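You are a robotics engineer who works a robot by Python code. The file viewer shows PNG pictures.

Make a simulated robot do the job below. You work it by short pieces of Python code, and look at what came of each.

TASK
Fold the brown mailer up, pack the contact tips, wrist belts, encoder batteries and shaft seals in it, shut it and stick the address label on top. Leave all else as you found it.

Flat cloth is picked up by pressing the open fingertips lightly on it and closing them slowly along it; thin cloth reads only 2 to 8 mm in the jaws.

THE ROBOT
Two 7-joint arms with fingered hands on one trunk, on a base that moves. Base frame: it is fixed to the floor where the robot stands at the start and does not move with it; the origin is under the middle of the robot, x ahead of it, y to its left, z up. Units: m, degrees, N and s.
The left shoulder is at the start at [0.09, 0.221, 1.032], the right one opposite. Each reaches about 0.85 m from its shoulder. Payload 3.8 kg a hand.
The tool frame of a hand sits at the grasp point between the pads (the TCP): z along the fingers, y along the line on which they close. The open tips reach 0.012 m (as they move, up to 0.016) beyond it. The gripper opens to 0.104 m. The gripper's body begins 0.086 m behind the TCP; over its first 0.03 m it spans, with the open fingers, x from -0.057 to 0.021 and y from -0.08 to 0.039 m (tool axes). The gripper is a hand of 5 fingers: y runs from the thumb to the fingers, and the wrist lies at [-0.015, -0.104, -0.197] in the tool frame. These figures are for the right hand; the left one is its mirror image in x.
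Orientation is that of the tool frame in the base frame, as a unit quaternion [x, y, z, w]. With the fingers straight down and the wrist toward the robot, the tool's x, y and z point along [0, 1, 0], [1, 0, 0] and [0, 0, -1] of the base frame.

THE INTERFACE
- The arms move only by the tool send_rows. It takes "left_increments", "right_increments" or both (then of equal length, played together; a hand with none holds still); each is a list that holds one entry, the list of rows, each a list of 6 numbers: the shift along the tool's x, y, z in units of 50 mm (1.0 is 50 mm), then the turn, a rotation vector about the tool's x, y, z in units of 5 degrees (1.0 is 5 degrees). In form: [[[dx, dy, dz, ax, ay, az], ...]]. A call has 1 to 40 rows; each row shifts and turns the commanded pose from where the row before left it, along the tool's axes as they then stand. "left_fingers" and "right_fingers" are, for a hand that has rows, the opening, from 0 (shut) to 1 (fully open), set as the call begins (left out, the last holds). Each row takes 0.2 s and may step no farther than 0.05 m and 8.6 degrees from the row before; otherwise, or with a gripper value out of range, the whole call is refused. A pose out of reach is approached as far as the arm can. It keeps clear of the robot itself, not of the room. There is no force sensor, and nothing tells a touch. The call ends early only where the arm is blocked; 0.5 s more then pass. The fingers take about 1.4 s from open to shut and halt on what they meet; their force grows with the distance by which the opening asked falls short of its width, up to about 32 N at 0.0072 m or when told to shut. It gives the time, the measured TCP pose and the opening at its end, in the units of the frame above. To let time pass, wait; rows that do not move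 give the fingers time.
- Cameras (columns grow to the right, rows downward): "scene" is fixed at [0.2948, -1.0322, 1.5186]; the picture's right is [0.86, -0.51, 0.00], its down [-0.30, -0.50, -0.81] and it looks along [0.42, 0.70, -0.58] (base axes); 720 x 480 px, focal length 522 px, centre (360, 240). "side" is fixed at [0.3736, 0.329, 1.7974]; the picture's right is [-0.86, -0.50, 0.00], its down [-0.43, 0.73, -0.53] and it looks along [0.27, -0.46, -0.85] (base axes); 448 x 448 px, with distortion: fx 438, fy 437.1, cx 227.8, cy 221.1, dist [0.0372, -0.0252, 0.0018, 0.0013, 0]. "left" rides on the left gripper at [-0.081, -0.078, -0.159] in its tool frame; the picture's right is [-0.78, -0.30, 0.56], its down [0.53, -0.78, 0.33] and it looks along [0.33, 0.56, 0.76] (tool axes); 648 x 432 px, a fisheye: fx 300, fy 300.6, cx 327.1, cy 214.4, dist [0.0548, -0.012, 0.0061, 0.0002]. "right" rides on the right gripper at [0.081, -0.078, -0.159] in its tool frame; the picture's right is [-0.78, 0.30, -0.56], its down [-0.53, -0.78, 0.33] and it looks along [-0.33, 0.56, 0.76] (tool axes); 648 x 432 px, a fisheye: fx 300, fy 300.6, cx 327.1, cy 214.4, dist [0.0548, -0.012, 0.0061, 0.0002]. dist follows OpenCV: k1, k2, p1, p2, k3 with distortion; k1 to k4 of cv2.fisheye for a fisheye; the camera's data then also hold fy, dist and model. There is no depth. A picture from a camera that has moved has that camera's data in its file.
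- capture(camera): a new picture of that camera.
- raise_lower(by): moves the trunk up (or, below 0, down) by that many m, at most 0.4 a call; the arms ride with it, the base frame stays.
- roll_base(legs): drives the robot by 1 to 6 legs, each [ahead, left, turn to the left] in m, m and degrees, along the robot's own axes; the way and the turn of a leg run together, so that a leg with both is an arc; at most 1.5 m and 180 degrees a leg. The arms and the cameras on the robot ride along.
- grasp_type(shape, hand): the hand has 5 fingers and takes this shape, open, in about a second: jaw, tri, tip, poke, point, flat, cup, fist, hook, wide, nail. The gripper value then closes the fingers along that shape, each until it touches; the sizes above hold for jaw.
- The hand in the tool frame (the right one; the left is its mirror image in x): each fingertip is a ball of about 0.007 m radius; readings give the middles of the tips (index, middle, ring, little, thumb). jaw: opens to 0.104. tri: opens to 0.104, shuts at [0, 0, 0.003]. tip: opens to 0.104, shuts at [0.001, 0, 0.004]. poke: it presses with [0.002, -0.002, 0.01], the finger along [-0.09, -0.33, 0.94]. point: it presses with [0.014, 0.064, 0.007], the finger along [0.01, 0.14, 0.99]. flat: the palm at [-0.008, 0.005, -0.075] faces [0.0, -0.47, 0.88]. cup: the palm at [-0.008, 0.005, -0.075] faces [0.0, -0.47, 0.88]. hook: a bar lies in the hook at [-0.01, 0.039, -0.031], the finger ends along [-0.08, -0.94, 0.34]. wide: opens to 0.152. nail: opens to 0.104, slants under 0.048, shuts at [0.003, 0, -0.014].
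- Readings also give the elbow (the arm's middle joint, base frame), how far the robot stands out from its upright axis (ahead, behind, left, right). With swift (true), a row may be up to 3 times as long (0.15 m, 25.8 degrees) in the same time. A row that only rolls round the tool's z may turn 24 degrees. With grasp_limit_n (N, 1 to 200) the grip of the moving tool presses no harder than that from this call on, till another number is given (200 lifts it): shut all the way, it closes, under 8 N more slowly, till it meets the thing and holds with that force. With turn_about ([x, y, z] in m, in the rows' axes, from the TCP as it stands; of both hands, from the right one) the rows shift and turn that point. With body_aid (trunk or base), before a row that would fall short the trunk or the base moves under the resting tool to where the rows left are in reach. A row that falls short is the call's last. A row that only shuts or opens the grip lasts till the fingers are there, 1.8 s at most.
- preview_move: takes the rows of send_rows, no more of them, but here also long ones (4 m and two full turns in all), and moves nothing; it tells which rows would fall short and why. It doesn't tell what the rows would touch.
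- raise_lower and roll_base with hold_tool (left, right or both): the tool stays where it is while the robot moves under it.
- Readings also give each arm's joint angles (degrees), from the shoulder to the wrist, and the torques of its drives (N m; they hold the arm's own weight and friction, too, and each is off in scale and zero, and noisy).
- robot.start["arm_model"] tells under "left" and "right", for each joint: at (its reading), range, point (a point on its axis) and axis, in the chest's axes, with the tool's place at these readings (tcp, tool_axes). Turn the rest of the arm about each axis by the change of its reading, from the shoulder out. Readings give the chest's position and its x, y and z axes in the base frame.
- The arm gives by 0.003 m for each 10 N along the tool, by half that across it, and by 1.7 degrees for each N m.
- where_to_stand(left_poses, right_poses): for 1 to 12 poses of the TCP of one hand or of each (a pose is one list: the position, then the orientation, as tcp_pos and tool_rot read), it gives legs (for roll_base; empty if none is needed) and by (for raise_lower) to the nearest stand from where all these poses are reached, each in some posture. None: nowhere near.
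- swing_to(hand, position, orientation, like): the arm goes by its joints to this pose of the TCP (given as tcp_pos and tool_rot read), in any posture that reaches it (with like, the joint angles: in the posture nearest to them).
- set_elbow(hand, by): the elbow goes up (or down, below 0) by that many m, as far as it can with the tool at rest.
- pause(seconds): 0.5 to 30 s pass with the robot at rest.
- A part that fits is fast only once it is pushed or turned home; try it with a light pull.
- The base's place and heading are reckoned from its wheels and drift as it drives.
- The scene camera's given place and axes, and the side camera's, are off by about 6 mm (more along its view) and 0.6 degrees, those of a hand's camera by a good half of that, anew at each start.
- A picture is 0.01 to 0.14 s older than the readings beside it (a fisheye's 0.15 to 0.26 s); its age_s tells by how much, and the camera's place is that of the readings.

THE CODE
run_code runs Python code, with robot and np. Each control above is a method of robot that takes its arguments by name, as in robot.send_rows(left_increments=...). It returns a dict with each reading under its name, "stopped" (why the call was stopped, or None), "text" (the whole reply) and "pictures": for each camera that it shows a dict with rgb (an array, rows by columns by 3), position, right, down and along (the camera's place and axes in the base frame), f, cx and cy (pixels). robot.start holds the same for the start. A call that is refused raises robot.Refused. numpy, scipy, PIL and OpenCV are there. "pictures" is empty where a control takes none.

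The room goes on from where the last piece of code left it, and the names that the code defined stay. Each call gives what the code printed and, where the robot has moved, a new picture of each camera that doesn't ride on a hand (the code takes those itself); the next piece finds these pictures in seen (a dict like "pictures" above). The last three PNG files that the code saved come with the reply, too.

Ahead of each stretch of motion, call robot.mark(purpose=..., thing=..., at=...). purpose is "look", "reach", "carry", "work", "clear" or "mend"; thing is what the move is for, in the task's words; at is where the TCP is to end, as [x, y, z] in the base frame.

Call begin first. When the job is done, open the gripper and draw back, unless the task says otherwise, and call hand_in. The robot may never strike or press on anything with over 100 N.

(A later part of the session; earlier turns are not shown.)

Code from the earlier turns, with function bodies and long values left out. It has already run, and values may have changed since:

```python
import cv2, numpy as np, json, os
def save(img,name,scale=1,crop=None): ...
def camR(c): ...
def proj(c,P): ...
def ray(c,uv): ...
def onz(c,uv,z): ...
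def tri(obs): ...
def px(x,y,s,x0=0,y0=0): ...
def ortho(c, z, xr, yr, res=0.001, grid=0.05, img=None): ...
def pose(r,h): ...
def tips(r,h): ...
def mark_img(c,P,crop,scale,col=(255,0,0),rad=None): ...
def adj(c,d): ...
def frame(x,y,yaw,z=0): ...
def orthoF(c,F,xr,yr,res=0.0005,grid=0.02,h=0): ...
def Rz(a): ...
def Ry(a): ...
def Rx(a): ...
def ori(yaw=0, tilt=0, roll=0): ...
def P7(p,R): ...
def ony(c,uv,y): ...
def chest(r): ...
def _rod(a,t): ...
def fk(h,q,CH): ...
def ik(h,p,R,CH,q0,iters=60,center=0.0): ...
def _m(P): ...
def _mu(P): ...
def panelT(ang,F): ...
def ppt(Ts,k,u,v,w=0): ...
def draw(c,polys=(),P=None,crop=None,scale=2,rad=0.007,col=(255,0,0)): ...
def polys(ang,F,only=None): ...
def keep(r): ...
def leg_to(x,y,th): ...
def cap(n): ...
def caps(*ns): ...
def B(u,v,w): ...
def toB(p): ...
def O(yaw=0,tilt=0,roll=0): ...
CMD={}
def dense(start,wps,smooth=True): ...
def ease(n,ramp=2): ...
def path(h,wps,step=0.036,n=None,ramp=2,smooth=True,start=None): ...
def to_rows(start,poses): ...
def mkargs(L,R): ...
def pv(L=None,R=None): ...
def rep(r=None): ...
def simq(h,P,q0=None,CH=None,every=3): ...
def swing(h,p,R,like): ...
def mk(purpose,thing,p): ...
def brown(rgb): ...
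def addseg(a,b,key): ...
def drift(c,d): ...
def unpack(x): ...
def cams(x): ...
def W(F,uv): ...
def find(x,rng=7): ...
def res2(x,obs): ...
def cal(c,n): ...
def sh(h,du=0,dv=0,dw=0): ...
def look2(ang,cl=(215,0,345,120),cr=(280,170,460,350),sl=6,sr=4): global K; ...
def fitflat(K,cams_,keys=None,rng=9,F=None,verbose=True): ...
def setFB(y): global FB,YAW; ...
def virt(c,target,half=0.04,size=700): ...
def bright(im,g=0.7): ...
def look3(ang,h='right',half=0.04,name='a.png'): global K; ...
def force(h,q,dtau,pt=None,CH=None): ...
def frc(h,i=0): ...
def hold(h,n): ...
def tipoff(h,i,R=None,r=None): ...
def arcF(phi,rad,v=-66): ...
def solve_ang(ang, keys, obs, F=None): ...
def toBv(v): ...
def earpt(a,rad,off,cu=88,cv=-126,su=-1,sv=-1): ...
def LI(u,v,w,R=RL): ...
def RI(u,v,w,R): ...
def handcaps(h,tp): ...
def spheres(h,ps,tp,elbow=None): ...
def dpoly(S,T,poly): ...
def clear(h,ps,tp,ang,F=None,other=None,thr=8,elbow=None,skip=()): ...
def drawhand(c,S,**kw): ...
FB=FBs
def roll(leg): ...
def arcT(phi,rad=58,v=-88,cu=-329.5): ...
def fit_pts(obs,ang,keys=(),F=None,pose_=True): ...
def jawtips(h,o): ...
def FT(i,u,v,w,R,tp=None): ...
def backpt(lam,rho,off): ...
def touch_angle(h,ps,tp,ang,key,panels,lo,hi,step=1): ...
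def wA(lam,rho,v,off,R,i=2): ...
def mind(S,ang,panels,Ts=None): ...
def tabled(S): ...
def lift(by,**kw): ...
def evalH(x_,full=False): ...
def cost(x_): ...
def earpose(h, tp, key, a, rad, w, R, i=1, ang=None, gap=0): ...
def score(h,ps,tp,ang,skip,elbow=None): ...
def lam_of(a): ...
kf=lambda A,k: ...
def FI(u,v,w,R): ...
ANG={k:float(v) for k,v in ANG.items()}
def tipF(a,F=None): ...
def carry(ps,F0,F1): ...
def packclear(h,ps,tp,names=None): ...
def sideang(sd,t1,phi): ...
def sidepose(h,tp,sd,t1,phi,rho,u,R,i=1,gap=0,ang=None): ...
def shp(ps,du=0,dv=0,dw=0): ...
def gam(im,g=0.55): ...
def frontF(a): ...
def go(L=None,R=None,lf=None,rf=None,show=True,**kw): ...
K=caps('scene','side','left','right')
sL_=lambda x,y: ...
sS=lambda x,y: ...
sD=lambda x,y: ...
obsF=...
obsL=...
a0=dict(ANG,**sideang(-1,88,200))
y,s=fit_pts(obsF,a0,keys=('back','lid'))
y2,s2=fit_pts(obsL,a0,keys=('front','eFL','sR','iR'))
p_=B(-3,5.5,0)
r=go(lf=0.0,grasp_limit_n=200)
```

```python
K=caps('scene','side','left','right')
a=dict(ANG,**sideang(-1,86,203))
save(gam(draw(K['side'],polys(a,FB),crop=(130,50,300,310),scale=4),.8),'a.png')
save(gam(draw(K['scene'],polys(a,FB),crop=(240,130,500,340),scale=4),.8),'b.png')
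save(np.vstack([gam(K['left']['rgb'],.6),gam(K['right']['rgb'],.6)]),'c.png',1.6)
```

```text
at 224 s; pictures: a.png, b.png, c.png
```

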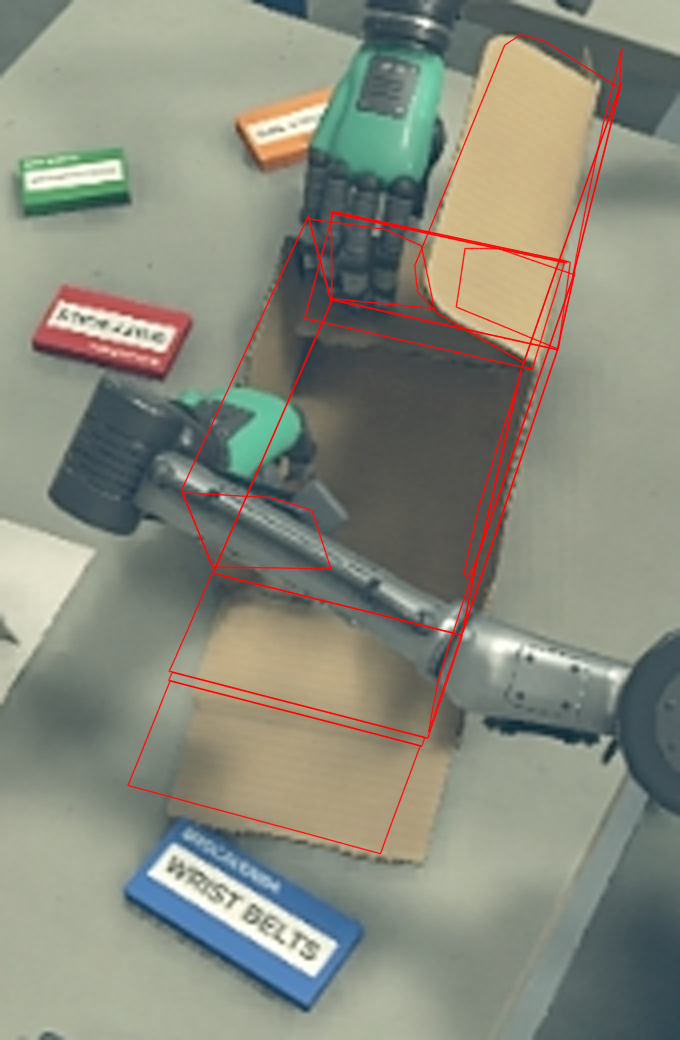

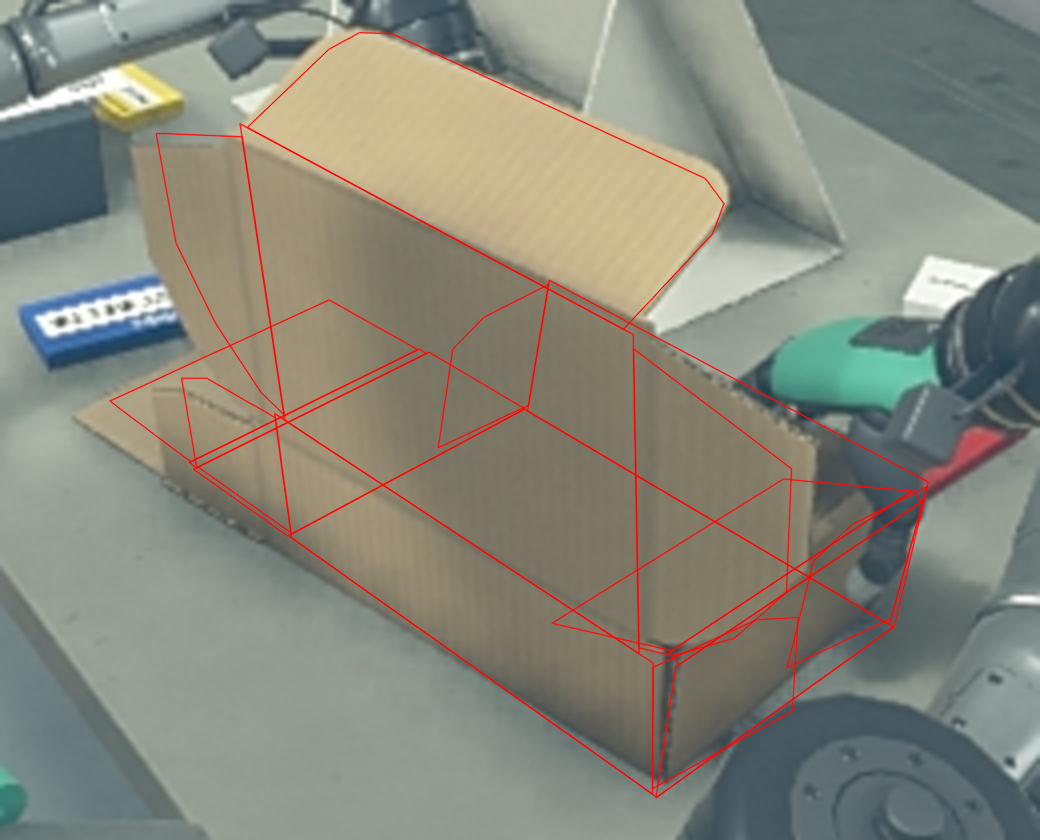

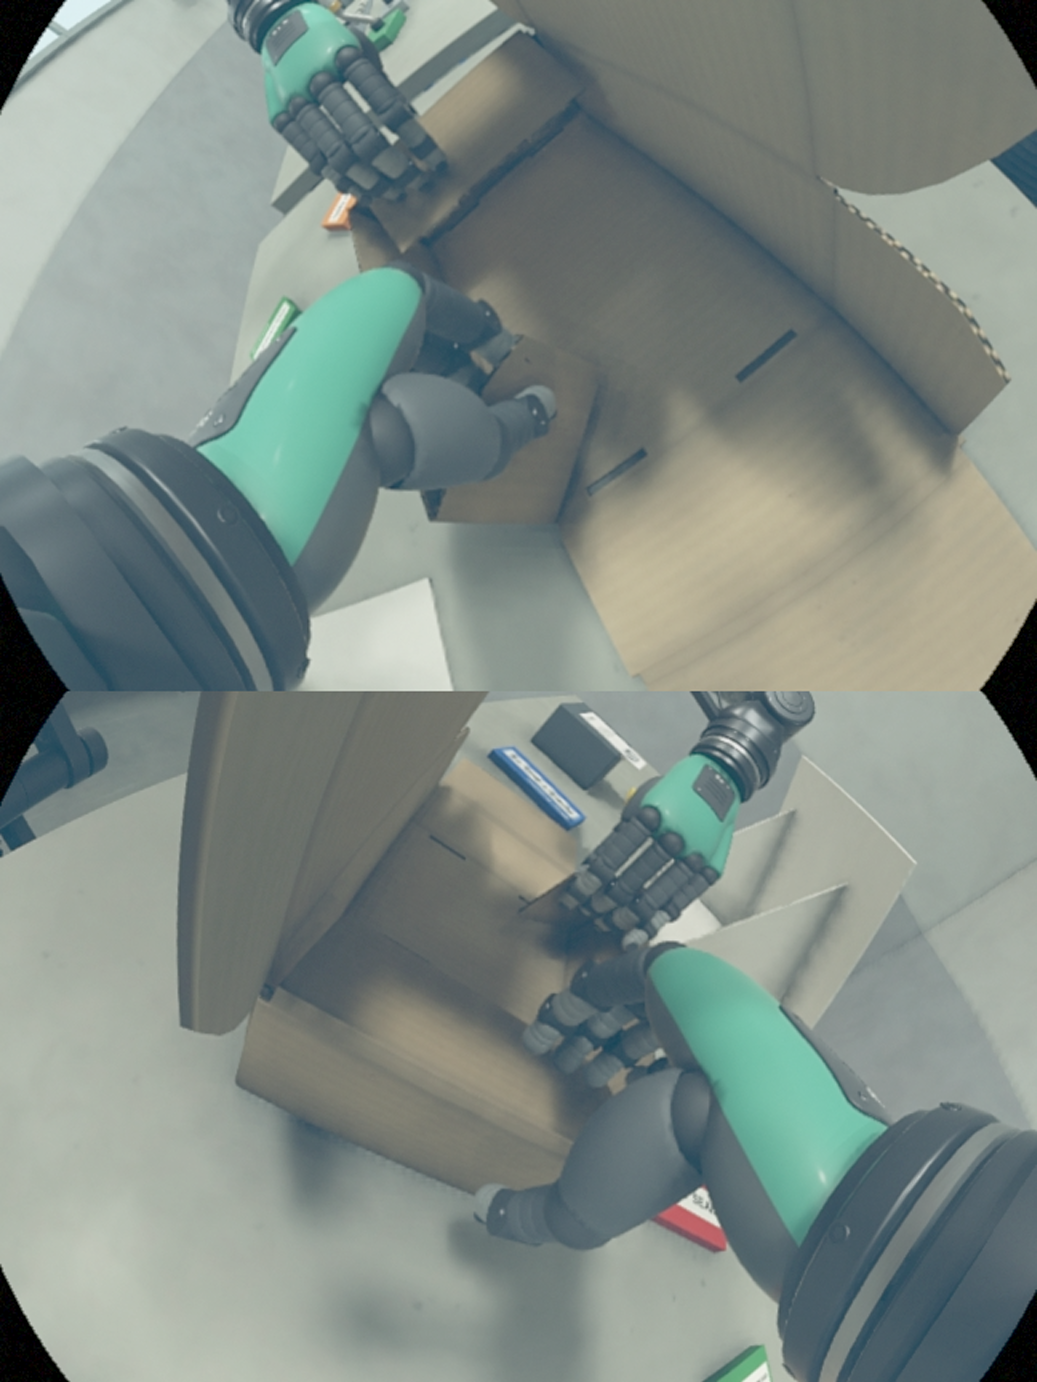

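```python
sS=lambda x,y:px(x,y,4,240,130); sD=lambda x,y:px(x,y,4,130,50); cL=lambda x,y:px(x,y,1.6); cR=lambda x,y:px(x,y-691,1.6)
obsF=[(K['side'],'iL',80,293,sD(167,814)),(K['side'],'iL',-80,293,sD(423,863)),(K['side'],'lid',-329.5,118,sD(533,365)),(K['side'],'sL',85,208.5,sD(193,699)),(K['side'],'lid',-329.5,-118,sD(600,82)),(K['side'],'front',164.5,-126,sD(288,238)),
(K['scene'],'iL',-80,293,sS(72,416)),(K['scene'],'base',-84.5,-126,sS(665,783)),(K['scene'],'lid',-329.5,-118,sS(650,321)),(K['scene'],'back',-164.5,-126,sS(665,646))]
obsL=[(K['left'],'sL',85,208.5,cL(633,677)),(K['left'],'sL',-85,208.5,cL(963,443)),(K['left'],'base',84.5,128.5,cL(557,527)),(K['left'],'front',164.5,126,cL(431,520)),(K['left'],'eFL',146,206,cL(521,335)),(K['left'],'eFL',88,206,cL(599,372)),(K['left'],'iR',80,-293,cL(402,252)),(K['left'],'iR',-80,-293,cL(583,92)),(K['left'],'front',164.5,-126,cL(351,208))]
obsR=[(K['right'],'sR',-85,-128.5,cR(237,1082)),(K['right'],'sR',-85,-208.5,cR(258,1000)),(K['right'],'iR',-80,-293,cR(347,920)),(K['right'],'iL',-80,293,cR(461,757))]
a0=dict(ANG,**sideang(-1,88,200)); a0['rR']=30; a0['iR']=82
y,s=fit_pts(obsF,a0,keys=('back','lid','front')); print(toB(np.r_[y[:2],.862]))
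y2,s2=fit_pts(obsL,a0,keys=('front','eFL','sR','iR')); print(toB(np.r_[y2[:2],.862]))
y3,s3=fit_pts(obsR,a0,keys=('sR','iR')); print(toB(np.r_[y3[:2],.862]))
y4,s4=fit_pts(obsF+obsL+obsR,a0,keys=('back','lid','front','eFL','sR','iR')); print(toB(np.r_[y4[:2],.862]))
```

```text
[ 0.7495 -0.3376 17.8837 87.9612 -2.3015 78.5506] [-1.3  0.6  0.   0.8  0.5  1.6 -0.5 -0.3  0.2 -0.9 -0.  -1.9 -0.9  0.6 -0.9 -0.1  1.   0.   0.6  0.7]
[-2.7  8.5  0. ]
[  0.7505  -0.3408  16.8722  81.8351 127.5227  81.9394  97.1587] [-0.7  1.7  1.  -0.8  0.2  1.8 -1.3 -0.4  1.  -0.8 -0.8 -0.8  1.   0.2  0.1 -1.1 -4.  -2.1]
[-2.5  5.1  0. ]
[ 0.7515 -0.3383 17.4945 86.4504 86.8707] [ 0.9  0.5  1.9  0.9 -4.1 -2.3  1.6  1. ]
[-0.9  7.4  0. ]
[  0.7515  -0.3401  17.307   87.4088  -1.9105  82.5403 128.1289  87.3558  86.4449] [-2.5 -1.1 -1.5 -0.4  0.1  0.9 -1.3 -1.8  0.8 -1.3  2.3 -2.9  1.2  0.2  0.   0.5  1.5  0.8  1.2  1.5  0.4  2.7  1.1 -1.4  0.6  3.1 -0.1  0.5  1.3 -0.1 -1.4
  0.2 -2.3  4.1  0.9 -2.  -4.6 -1.  -1.2  1.5  0.   0.2 -5.5 -2.1  1.6  1.4]
[-1.3  5.6  0. ]
at 224 s; pictures: none, as the robot has not moved
```

```python
setFB([0.751,-0.339,17.4]); ANG.update(front=80,eFL=100,back=87,lid=-2); rep()
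pin=(B(32,117,52),O(-89,3,0)); U_=(B(26,-102,73),O(90,11,0))
print(clear('left',pin,jawtips('left',0.6),ANG,thr=25)); print(clear('right',U_,jawtips('right',0.58),dict(ANG,**sideang(-1,89,200)),thr=15))
PL=hold('left',2)+path('left',[pin],n=4); PR=hold('right',2)+path('right',[U_],n=4)
mk('mend','front wall of the mailer (draw it upright)',pin[0]); r=go(PL,PR,lf=0.6)
for h in CMD: print(h,(np.array(r[h+'_fingertips'])*1000).round(1).tolist())
K=caps('scene','side','left','right')
a=dict(ANG,**sideang(-1,88,200))
save(gam(draw(K['side'],polys(a,FB),crop=(130,50,300,310),scale=4),.8),'a.png')
save(np.vstack([gam(draw(K['left'],polys(a,FB),scale=1),.6),gam(draw(K['right'],polys(a,FB),scale=1),.6)]),'c.png',1.6)
```

```text
left tcpB [ 52.4 105.4  52.1] err [-0.2  0.4  0.1] rot [-0.3  0.2  0. ] gap 0.0 idx [42.9 81.6 45.6] thb [45.4 99.2 54.2]
    q [82.9, 17.8, -55.7, 38.5, 97.9, -90.0, -77.8] tau [21.22, 0.87, 2.66, 1.91, 0.47, 0.03, -0.06] elb [-228.3  293.5  225.7] tips [[-5.3, 24.7, 8.1], [-6.0, 7.4, -1.4]]
right tcpB [  22.  -120.    72.9] err [-0.4 -1.2  0.5] rot [ 0.2  0.1 -0.1] gap 0.0601 idx [ 18.9 -81.8  74.8] thb [  18.3 -156.7   63.2]
    q [84.7, 30.8, -69.5, 56.9, 115.6, -76.7, -69.6] tau [15.92, 1.99, 7.24, 2.28, 0.53, 0.17, 0.11] elb [-291.7 -334.4  232.5] tips [[6.2, 37.6, 4.2], [0.7, -38.0, 3.7]]
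front:litP22,litD13
eFR:thb3 sR:thb-1 rR:thb3 iR:idxD1,midD0,rngD4,thb9
["left joints allow a turn about the tool's z of: [40.0, -210.0]", "right joints allow a turn about the tool's z of: [200.0, -20.0]"]
left tcpB [ 30.3 117.2  53.3] err [-1.7  0.2  1.3] rot [-0.2  0.3 -0.1] gap 0.0627 idx [25.3 77.6 51.3] thb [ 30.  156.   48.2]
    q [75.5, 31.6, -55.6, 64.4, 97.8, -80.1, -60.4] tau [18.27, 1.19, 4.89, 1.75, 0.56, 0.28, -0.11] elb [-254.5  364.9  198.4] tips [[-5.6, 39.3, 4.2], [0.3, -39.0, 2.9]]
right tcpB [  25.6 -103.4   72.1] err [-0.4 -1.4 -0.9] rot [0.1 0.  0.1] gap 0.0602 idx [ 19.3 -65.7  75.3] thb [  25.1 -140.9   61. ]
    q [84.9, 26.0, -68.3, 50.2, 117.1, -80.3, -75.1] tau [17.52, 0.57, 7.42, 2.92, 0.99, 0.24, 0.07] elb [-277.2 -313.4  234.7] tips [[6.2, 37.6, 4.2], [0.5, -39.0, 3.6]]
left [[-5.6, 39.3, 4.2], [11.0, 38.5, 4.0], [27.6, 38.8, -0.2], [43.3, 57.5, -18.6], [0.3, -39.0, 2.9]]
right [[6.2, 37.6, 4.2], [-11.1, 38.7, 3.3], [-27.3, 38.2, -0.2], [-43.1, 39.4, -11.7], [0.5, -39.0, 3.6]]
at 226 s; pictures: scene, side, a.png, c.png
```

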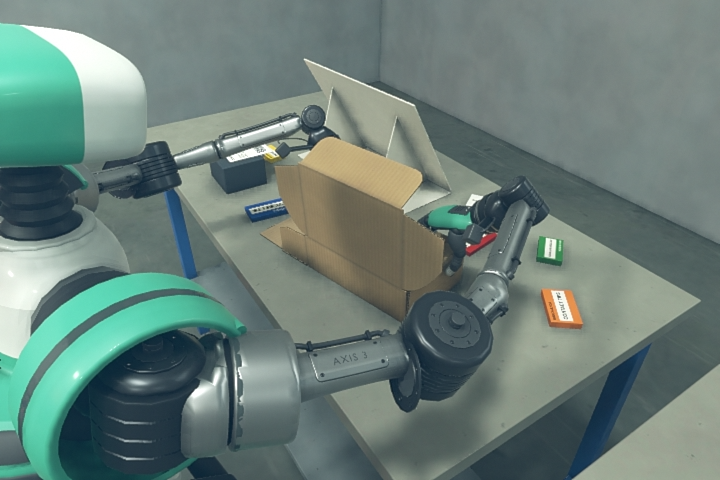

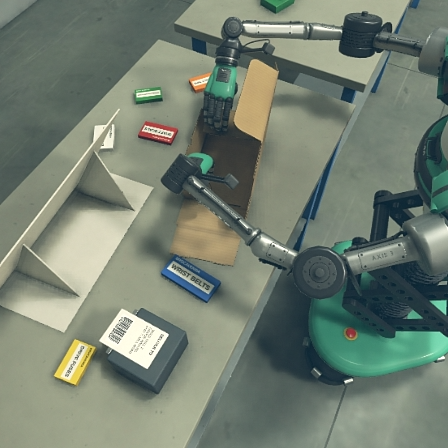

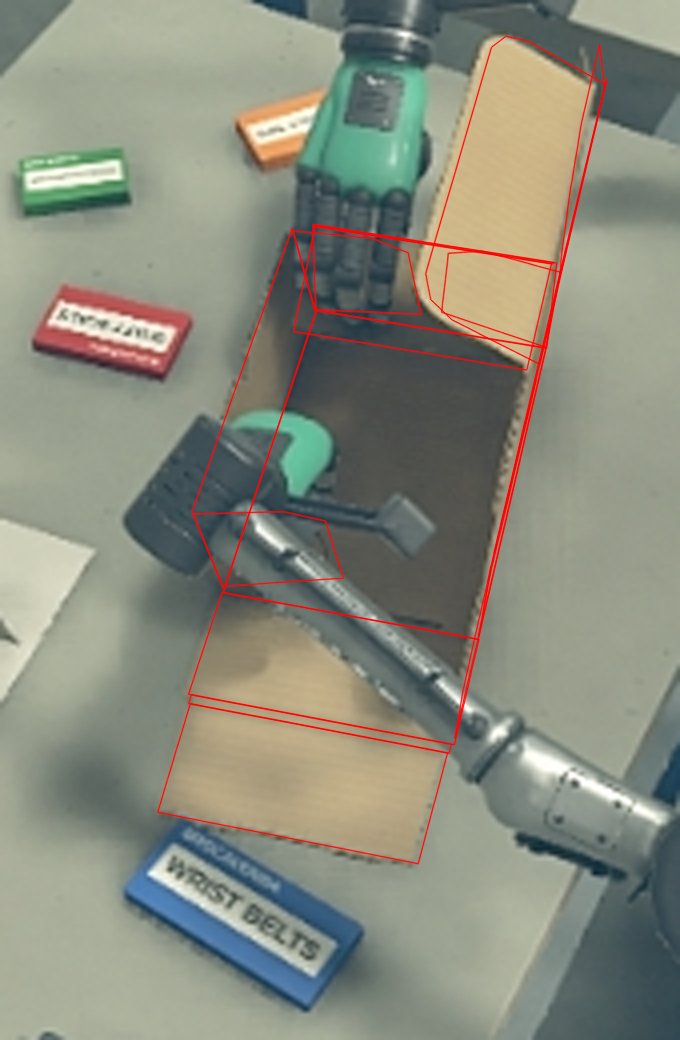

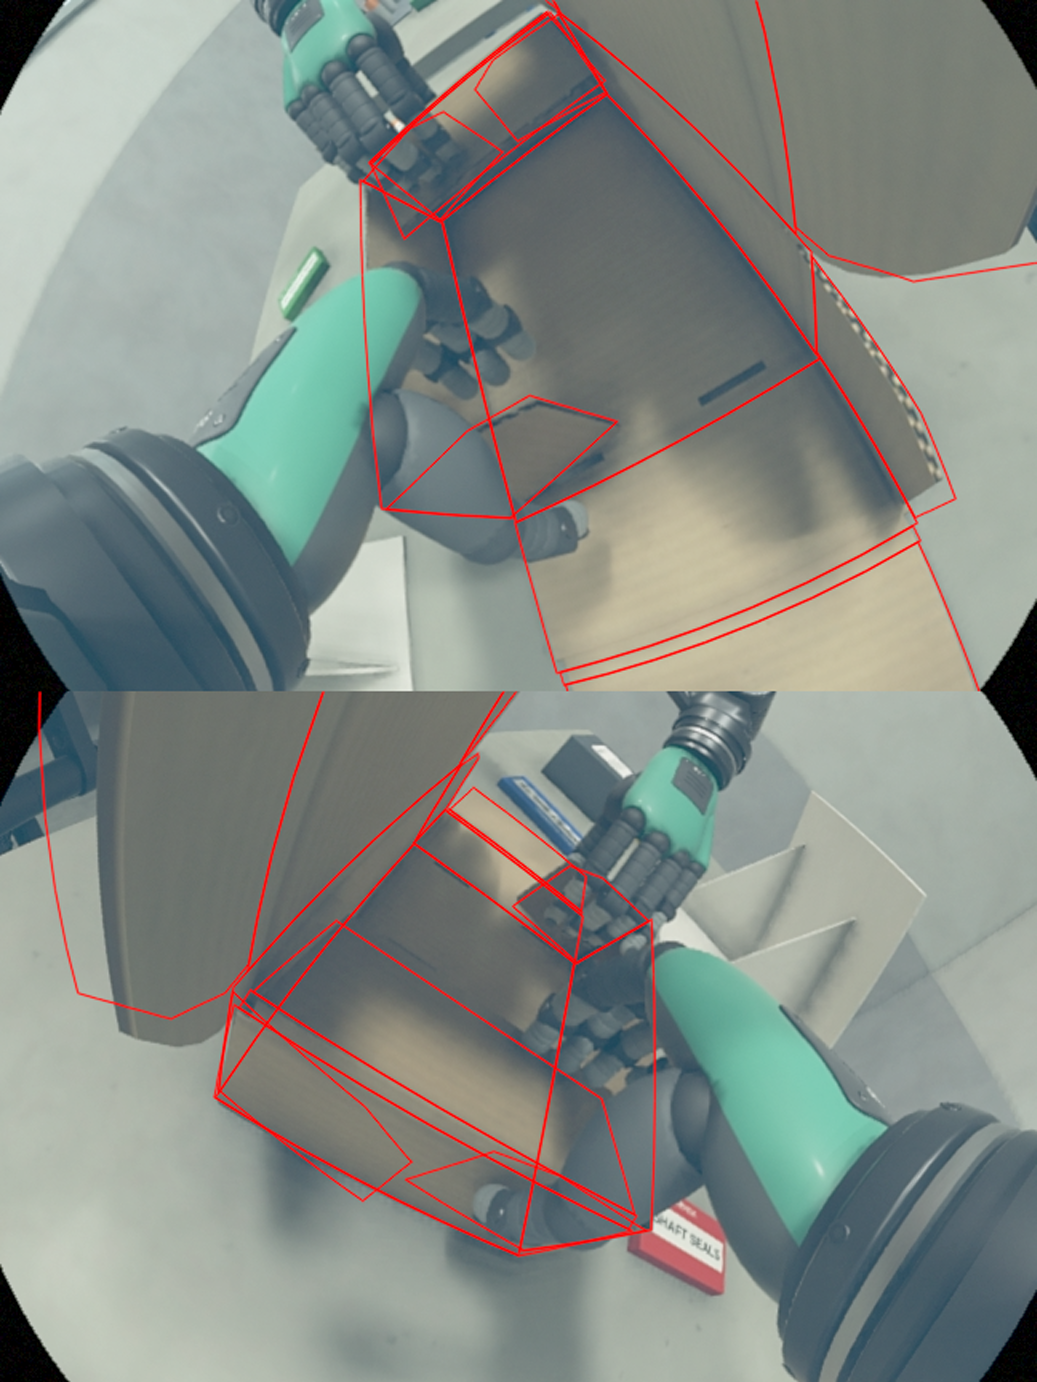

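```python
r=go(lf=0.0,grasp_limit_n=20)
T_=np.array(r['left_fingertips'])*1000; print(T_.round(1).tolist())
if r['left_finger_gap']<0.006 and abs(T_[4,1]+7)<7 and T_[0,1]<14:
    end=shp(carry(pin,FB,frontF(11)),0,0,-1.5); PT=[shp(carry(pin,FB,frontF(11*t)),0,0,-1.5*t) for t in ease(5,2)]
    mk('mend','front wall of the mailer (draw it upright)',end[0]); go(L=PT)
K=caps('scene','side','left','right')
a=dict(ANG,front=90,**sideang(-1,88,200))
save(gam(draw(K['side'],polys(a,FB),crop=(130,50,300,310),scale=4),.8),'a.png')
save(np.vstack([gam(draw(K['left'],polys(a,FB),scale=1),.6),gam(draw(K['right'],polys(a,FB),scale=1),.6)]),'c.png',1.6)
v=virt(K['left'],B(20,-110,50),0.11,800); save(gam(v['rgb']),'b.png')
```

```text
["left joints allow a turn about the tool's z of: [40.0, -210.0]"]
left tcpB [ 30.5 117.4  53.3] err [-1.5  0.4  1.3] rot [-0.2  0.4 -0.1] gap 0.0 idx [ 24.  114.9  48.8] thb [ 30.  128.6  50.1]
    q [75.6, 31.6, -55.5, 64.3, 97.8, -80.2, -60.5] tau [17.87, 1.48, 4.36, 1.74, 0.43, 0.38, -0.01] elb [-254.5  364.9  198.4] tips [[-6.5, 2.2, 4.7], [-0.3, -11.3, 2.6]]
right tcpB [  25.6 -103.5   72.2] err [-0.4 -1.5 -0.8] rot [0.2 0.1 0.2] gap 0.0588 idx [ 19.3 -65.8  75.4] thb [  25.9 -141.8   62.1]
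    q [84.9, 26.0, -68.3, 50.2, 117.1, -80.4, -75.2] tau [17.3, 0.88, 7.21, 3.16, 0.93, 0.27, 0.12] elb [-277.2 -313.4  234.7] tips [[6.2, 37.6, 4.2], [-0.2, -39.5, 2.5]]
[[-6.5, 2.2, 4.7], [10.9, 2.2, 4.7], [27.0, 2.0, -0.2], [42.6, 16.0, -12.3], [-0.3, -11.3, 2.6]]
["left joints allow a turn about the tool's z of: [110.0, -150.0]"]
left tcpB [ 21.8 118.8  41.5] err [-1.2  1.8  2. ] rot [-0.   0.5 -0.1] gap 0.0 idx [ 16.3 116.3  35.8] thb [ 21.9 128.5  37.6]
    q [69.2, 39.3, -54.5, 80.2, 92.9, -69.8, -59.7] tau [16.93, 2.23, 5.05, 0.79, 0.05, 0.35, -0.11] elb [-283.8  401.8  181.6] tips [[-6.5, 2.2, 4.7], [-0.5, -9.9, 3.3]]
right tcpB [  25.5 -103.7   72.4] err [-0.5 -1.7 -0.6] rot [0.1 0.  0.1] gap 0.0595 idx [ 19.2 -66.   75.6] thb [  25.7 -141.9   62.3]
    q [84.9, 26.0, -68.3, 50.2, 117.1, -80.4, -75.2] tau [16.95, 1.33, 6.98, 3.13, 0.89, 0.17, 0.12] elb [-277.2 -313.4  234.7] tips [[6.2, 37.6, 4.2], [-0.2, -39.5, 2.5]]
at 231 s; pictures: scene, side, a.png, c.png, b.png
```

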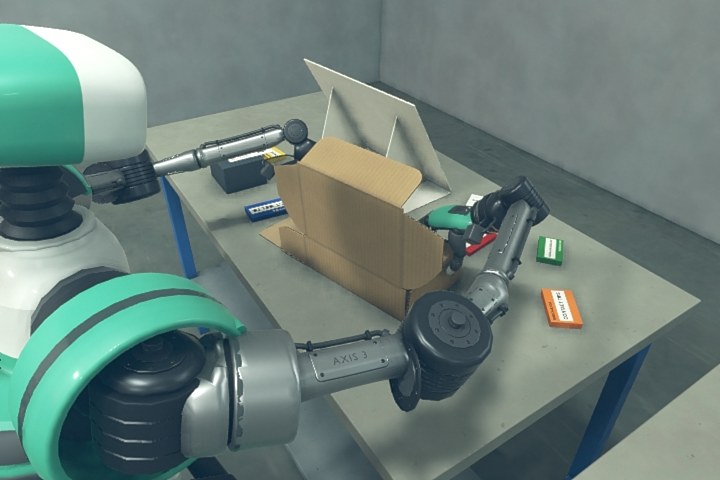

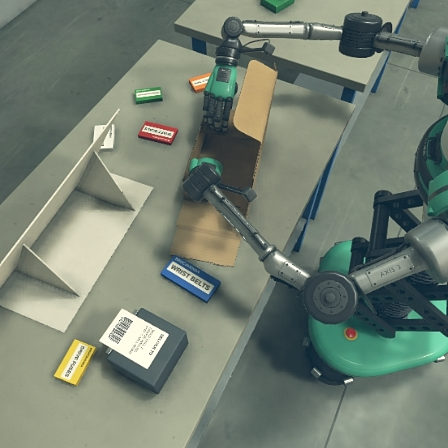

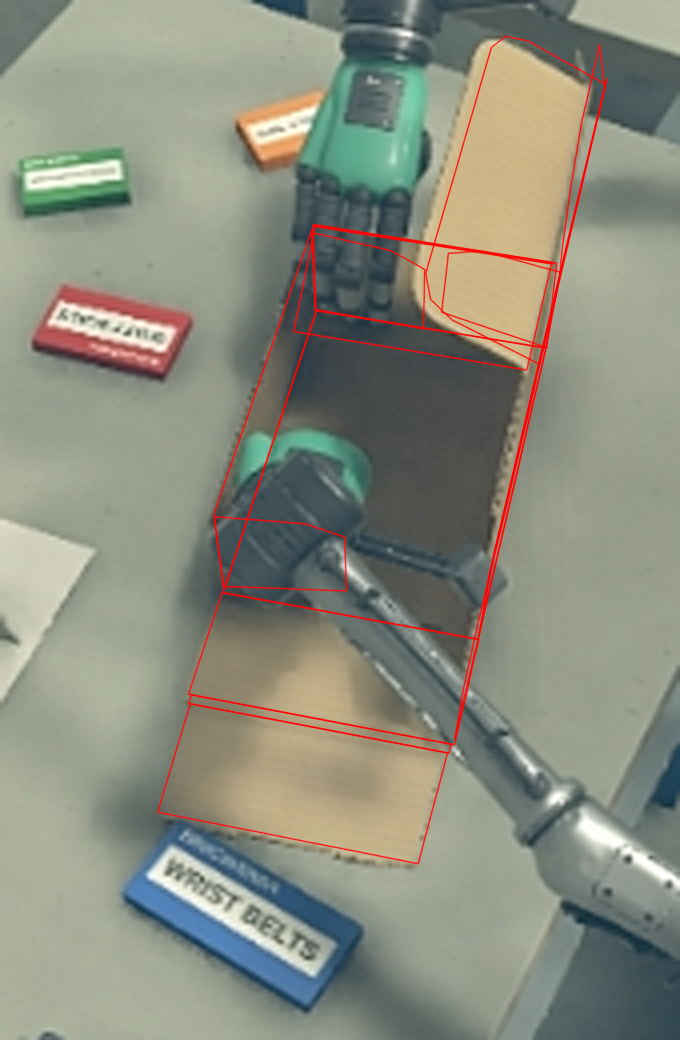

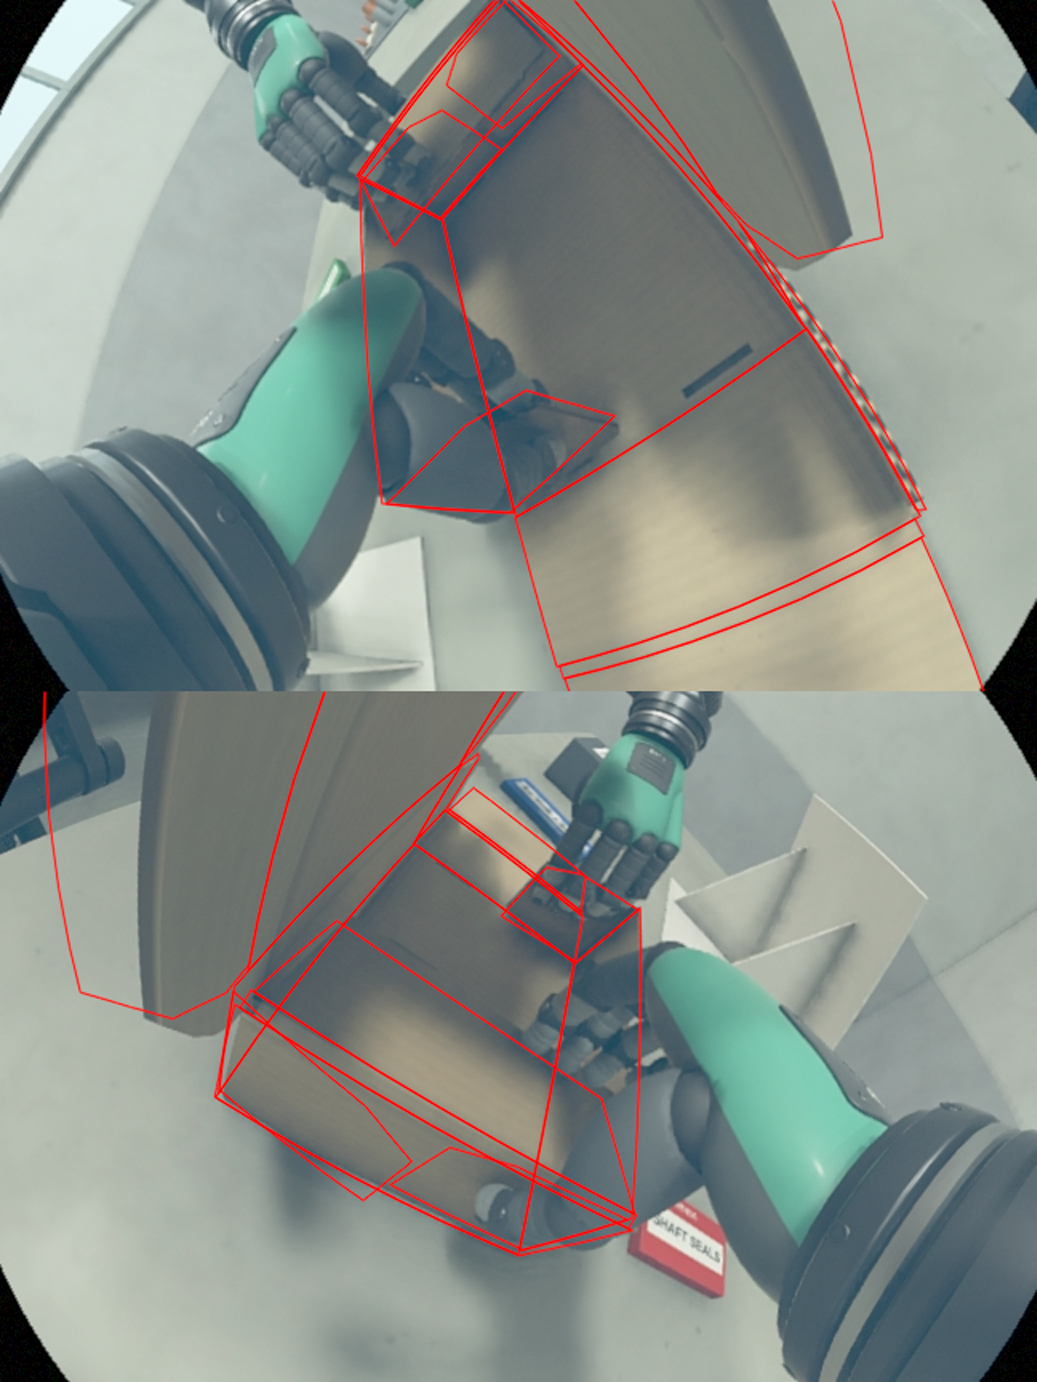

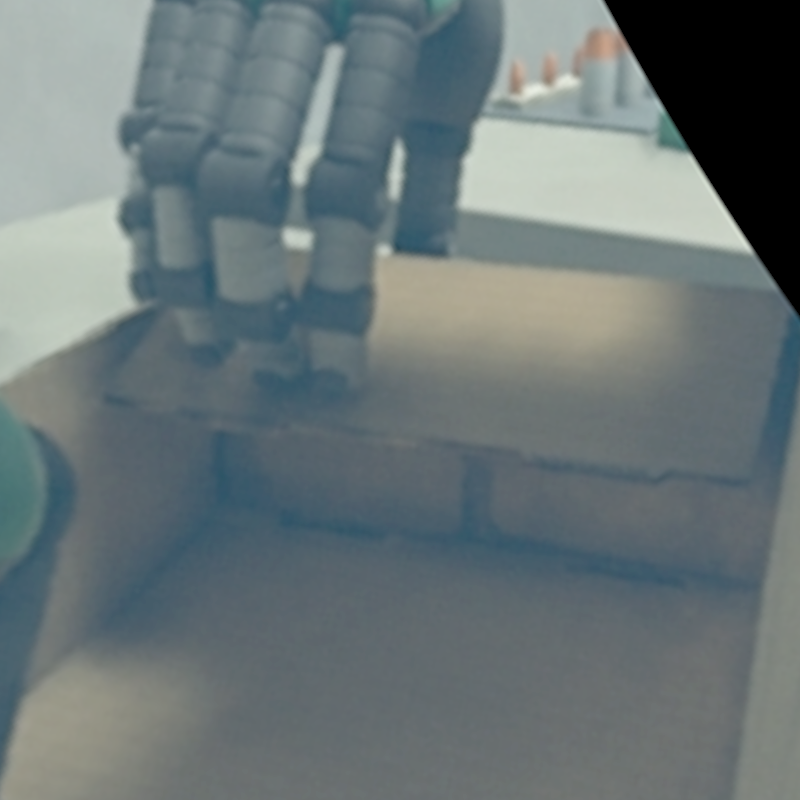

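```python
ANG.update(front=90,back=88,lid=-1,eFL=97)
A_=(B(25,-100,55),O(93,5,0))
print(clear('right',A_,jawtips('right',0.6),dict(ANG,**sideang(-1,90,216)),thr=18))
mk('work','right side wall of the mailer (lock it)',A_[0]); r=go(R=path('right',[A_],n=5))
print((np.array(r['right_fingertips'])*1000).round(1).tolist())
K=caps('scene','side','left','right')
a=dict(ANG,**sideang(-1,90,216))
save(np.vstack([gam(draw(K['left'],polys(a,FB),scale=1),.6),gam(draw(K['right'],polys(a,FB),scale=1),.6)]),'c.png',1.6)
v=virt(K['left'],B(20,-110,50),0.11,800); save(gam(v['rgb']),'b.png')
```

```text
front:litD11 eFR:thb3 wR:cam11 sR:thbB13,thb0 rR:thbB13,thb3 iR:idxD1,midD1,rngD5,litD17,thbB14,thb10
["right joints allow a turn about the tool's z of: [200.0, -10.0]"]
left tcpB [ 21.6 118.9  41.5] err [-1.4  1.9  2. ] rot [-0.   0.5 -0.1] gap 0.0 idx [ 16.1 116.3  35.8] thb [ 22.4 127.9  37.8]
    q [69.2, 39.3, -54.5, 80.2, 92.9, -69.8, -59.7] tau [16.05, 3.66, 4.96, 0.67, -0.1, 0.55, -0.05] elb [-283.8  401.8  181.6] tips [[-6.5, 2.2, 4.7], [0.2, -9.2, 3.3]]
right tcpB [  24.1 -100.5   55.3] err [-0.9 -0.5  0.3] rot [0.  0.1 0. ] gap 0.0598 idx [ 16.  -63.1  54.4] thb [  26.4 -139.6   49.3]
    q [86.0, 23.4, -71.0, 48.5, 113.0, -81.8, -76.2] tau [17.25, 0.49, 6.63, 2.64, 0.74, 0.12, 0.14] elb [-274.8 -301.2  236.8] tips [[6.2, 37.6, 4.2], [-0.2, -39.5, 2.5]]
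[[6.2, 37.6, 4.2], [-10.9, 36.6, 3.5], [-27.3, 38.2, -0.2], [-43.1, 39.4, -11.7], [-0.2, -39.5, 2.5]]
at 232 s; pictures: scene, side, c.png, b.png
```

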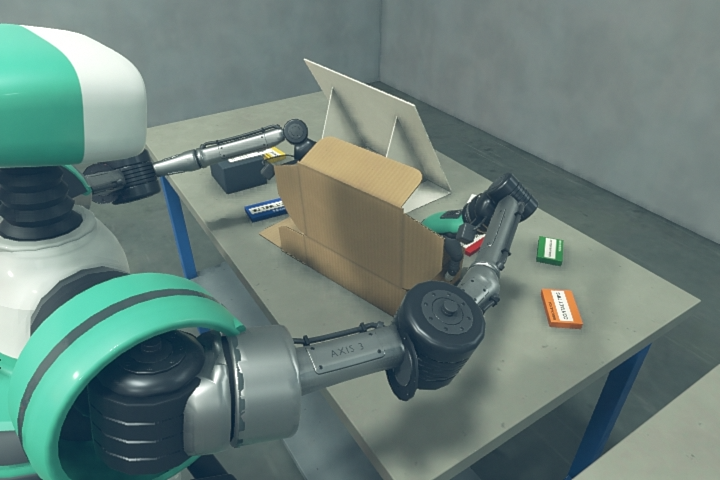

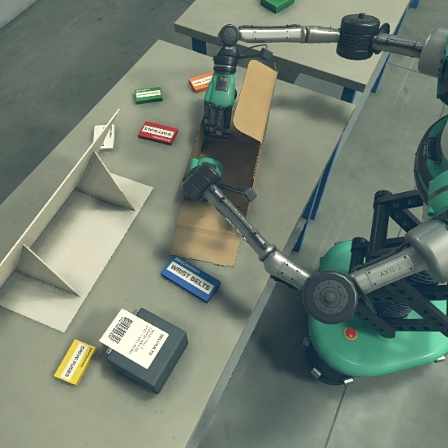

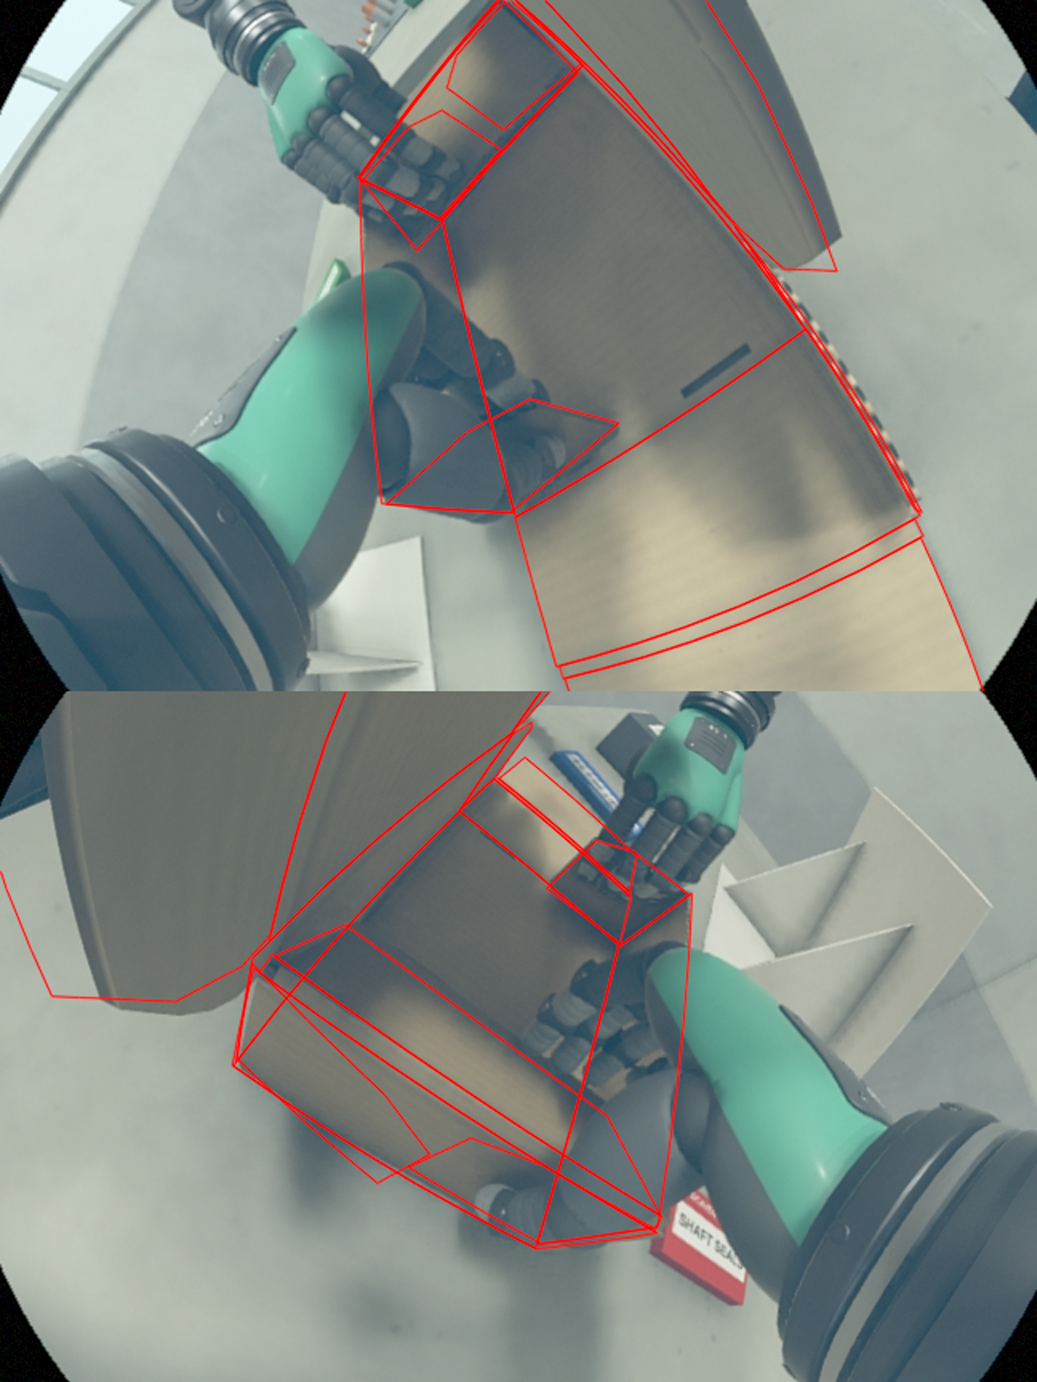

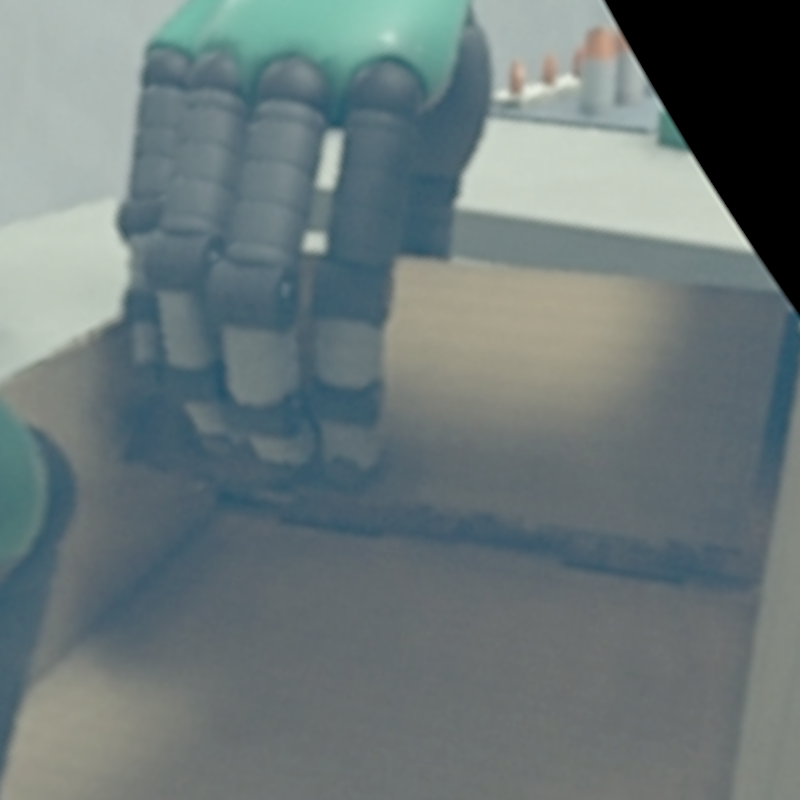

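```python
A_=(B(25,-110,52),O(93,4,0))
mk('work','right side wall of the mailer (lock it)',A_[0]); r=go(R=path('right',[A_],n=3)+[A_],rf=0.33,grasp_limit_n=30)
print((np.array(r['right_fingertips'])*1000).round(1).tolist())
T_=np.array(r['right_fingertips'])*1000
if not r['stopped'] and r['right_finger_gap']<0.040 and abs(T_[1,1]+T_[4,1])<10:
    E_=(B(25,-124,38),O(92,2,0))
    r=go(R=[(B(25,-116,48),O(93,3,0)),(B(25,-121,43),O(92,2,0)),E_,E_,E_],rf=0.0)
    print((np.array(r['right_fingertips'])*1000).round(1).tolist())
K=caps('scene','side','left','right')
a=dict(ANG,**sideang(-1,90,270))
save(np.vstack([gam(draw(K['left'],polys(a,FB),scale=1),.6),gam(draw(K['right'],polys(a,FB),scale=1),.6)]),'c.png',1.6)
v=virt(K['left'],B(10,-120,40),0.11,800); save(gam(v['rgb']),'b.png')
```

```text
["right joints allow a turn about the tool's z of: [210.0, -10.0]"]
left tcpB [ 21.8 119.1  41.3] err [-1.2  2.1  1.8] rot [-0.   0.5 -0.1] gap 0.0 idx [ 16.3 116.6  35.6] thb [ 22.6 128.1  37.6]
    q [69.2, 39.3, -54.5, 80.1, 92.9, -69.8, -59.7] tau [15.86, 2.73, 5.13, 1.06, 0.03, 0.49, -0.04] elb [-283.8  401.8  181.6] tips [[-6.5, 2.2, 4.7], [0.2, -9.2, 3.3]]
right tcpB [  23.2 -111.5   51.4] err [-1.8 -1.5 -0.6] rot [0.5 0.3 0.1] gap 0.0461 idx [ 15.2 -79.6  49.8] thb [  24.5 -138.    46.4]
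    q [87.1, 24.3, -73.8, 48.1, 115.1, -81.6, -77.4] tau [17.25, 2.23, 6.62, 2.05, 0.5, 0.01, 0.13] elb [-272.3 -306.3  235.2] tips [[6.2, 32.1, 4.1], [0.1, -26.8, 2.9]]
[[6.2, 32.1, 4.1], [-10.9, 32.2, 3.9], [-27.0, 29.5, 0.2], [-43.4, 28.8, -11.1], [0.1, -26.8, 2.9]]
at 234 s; pictures: scene, side, c.png, b.png
```

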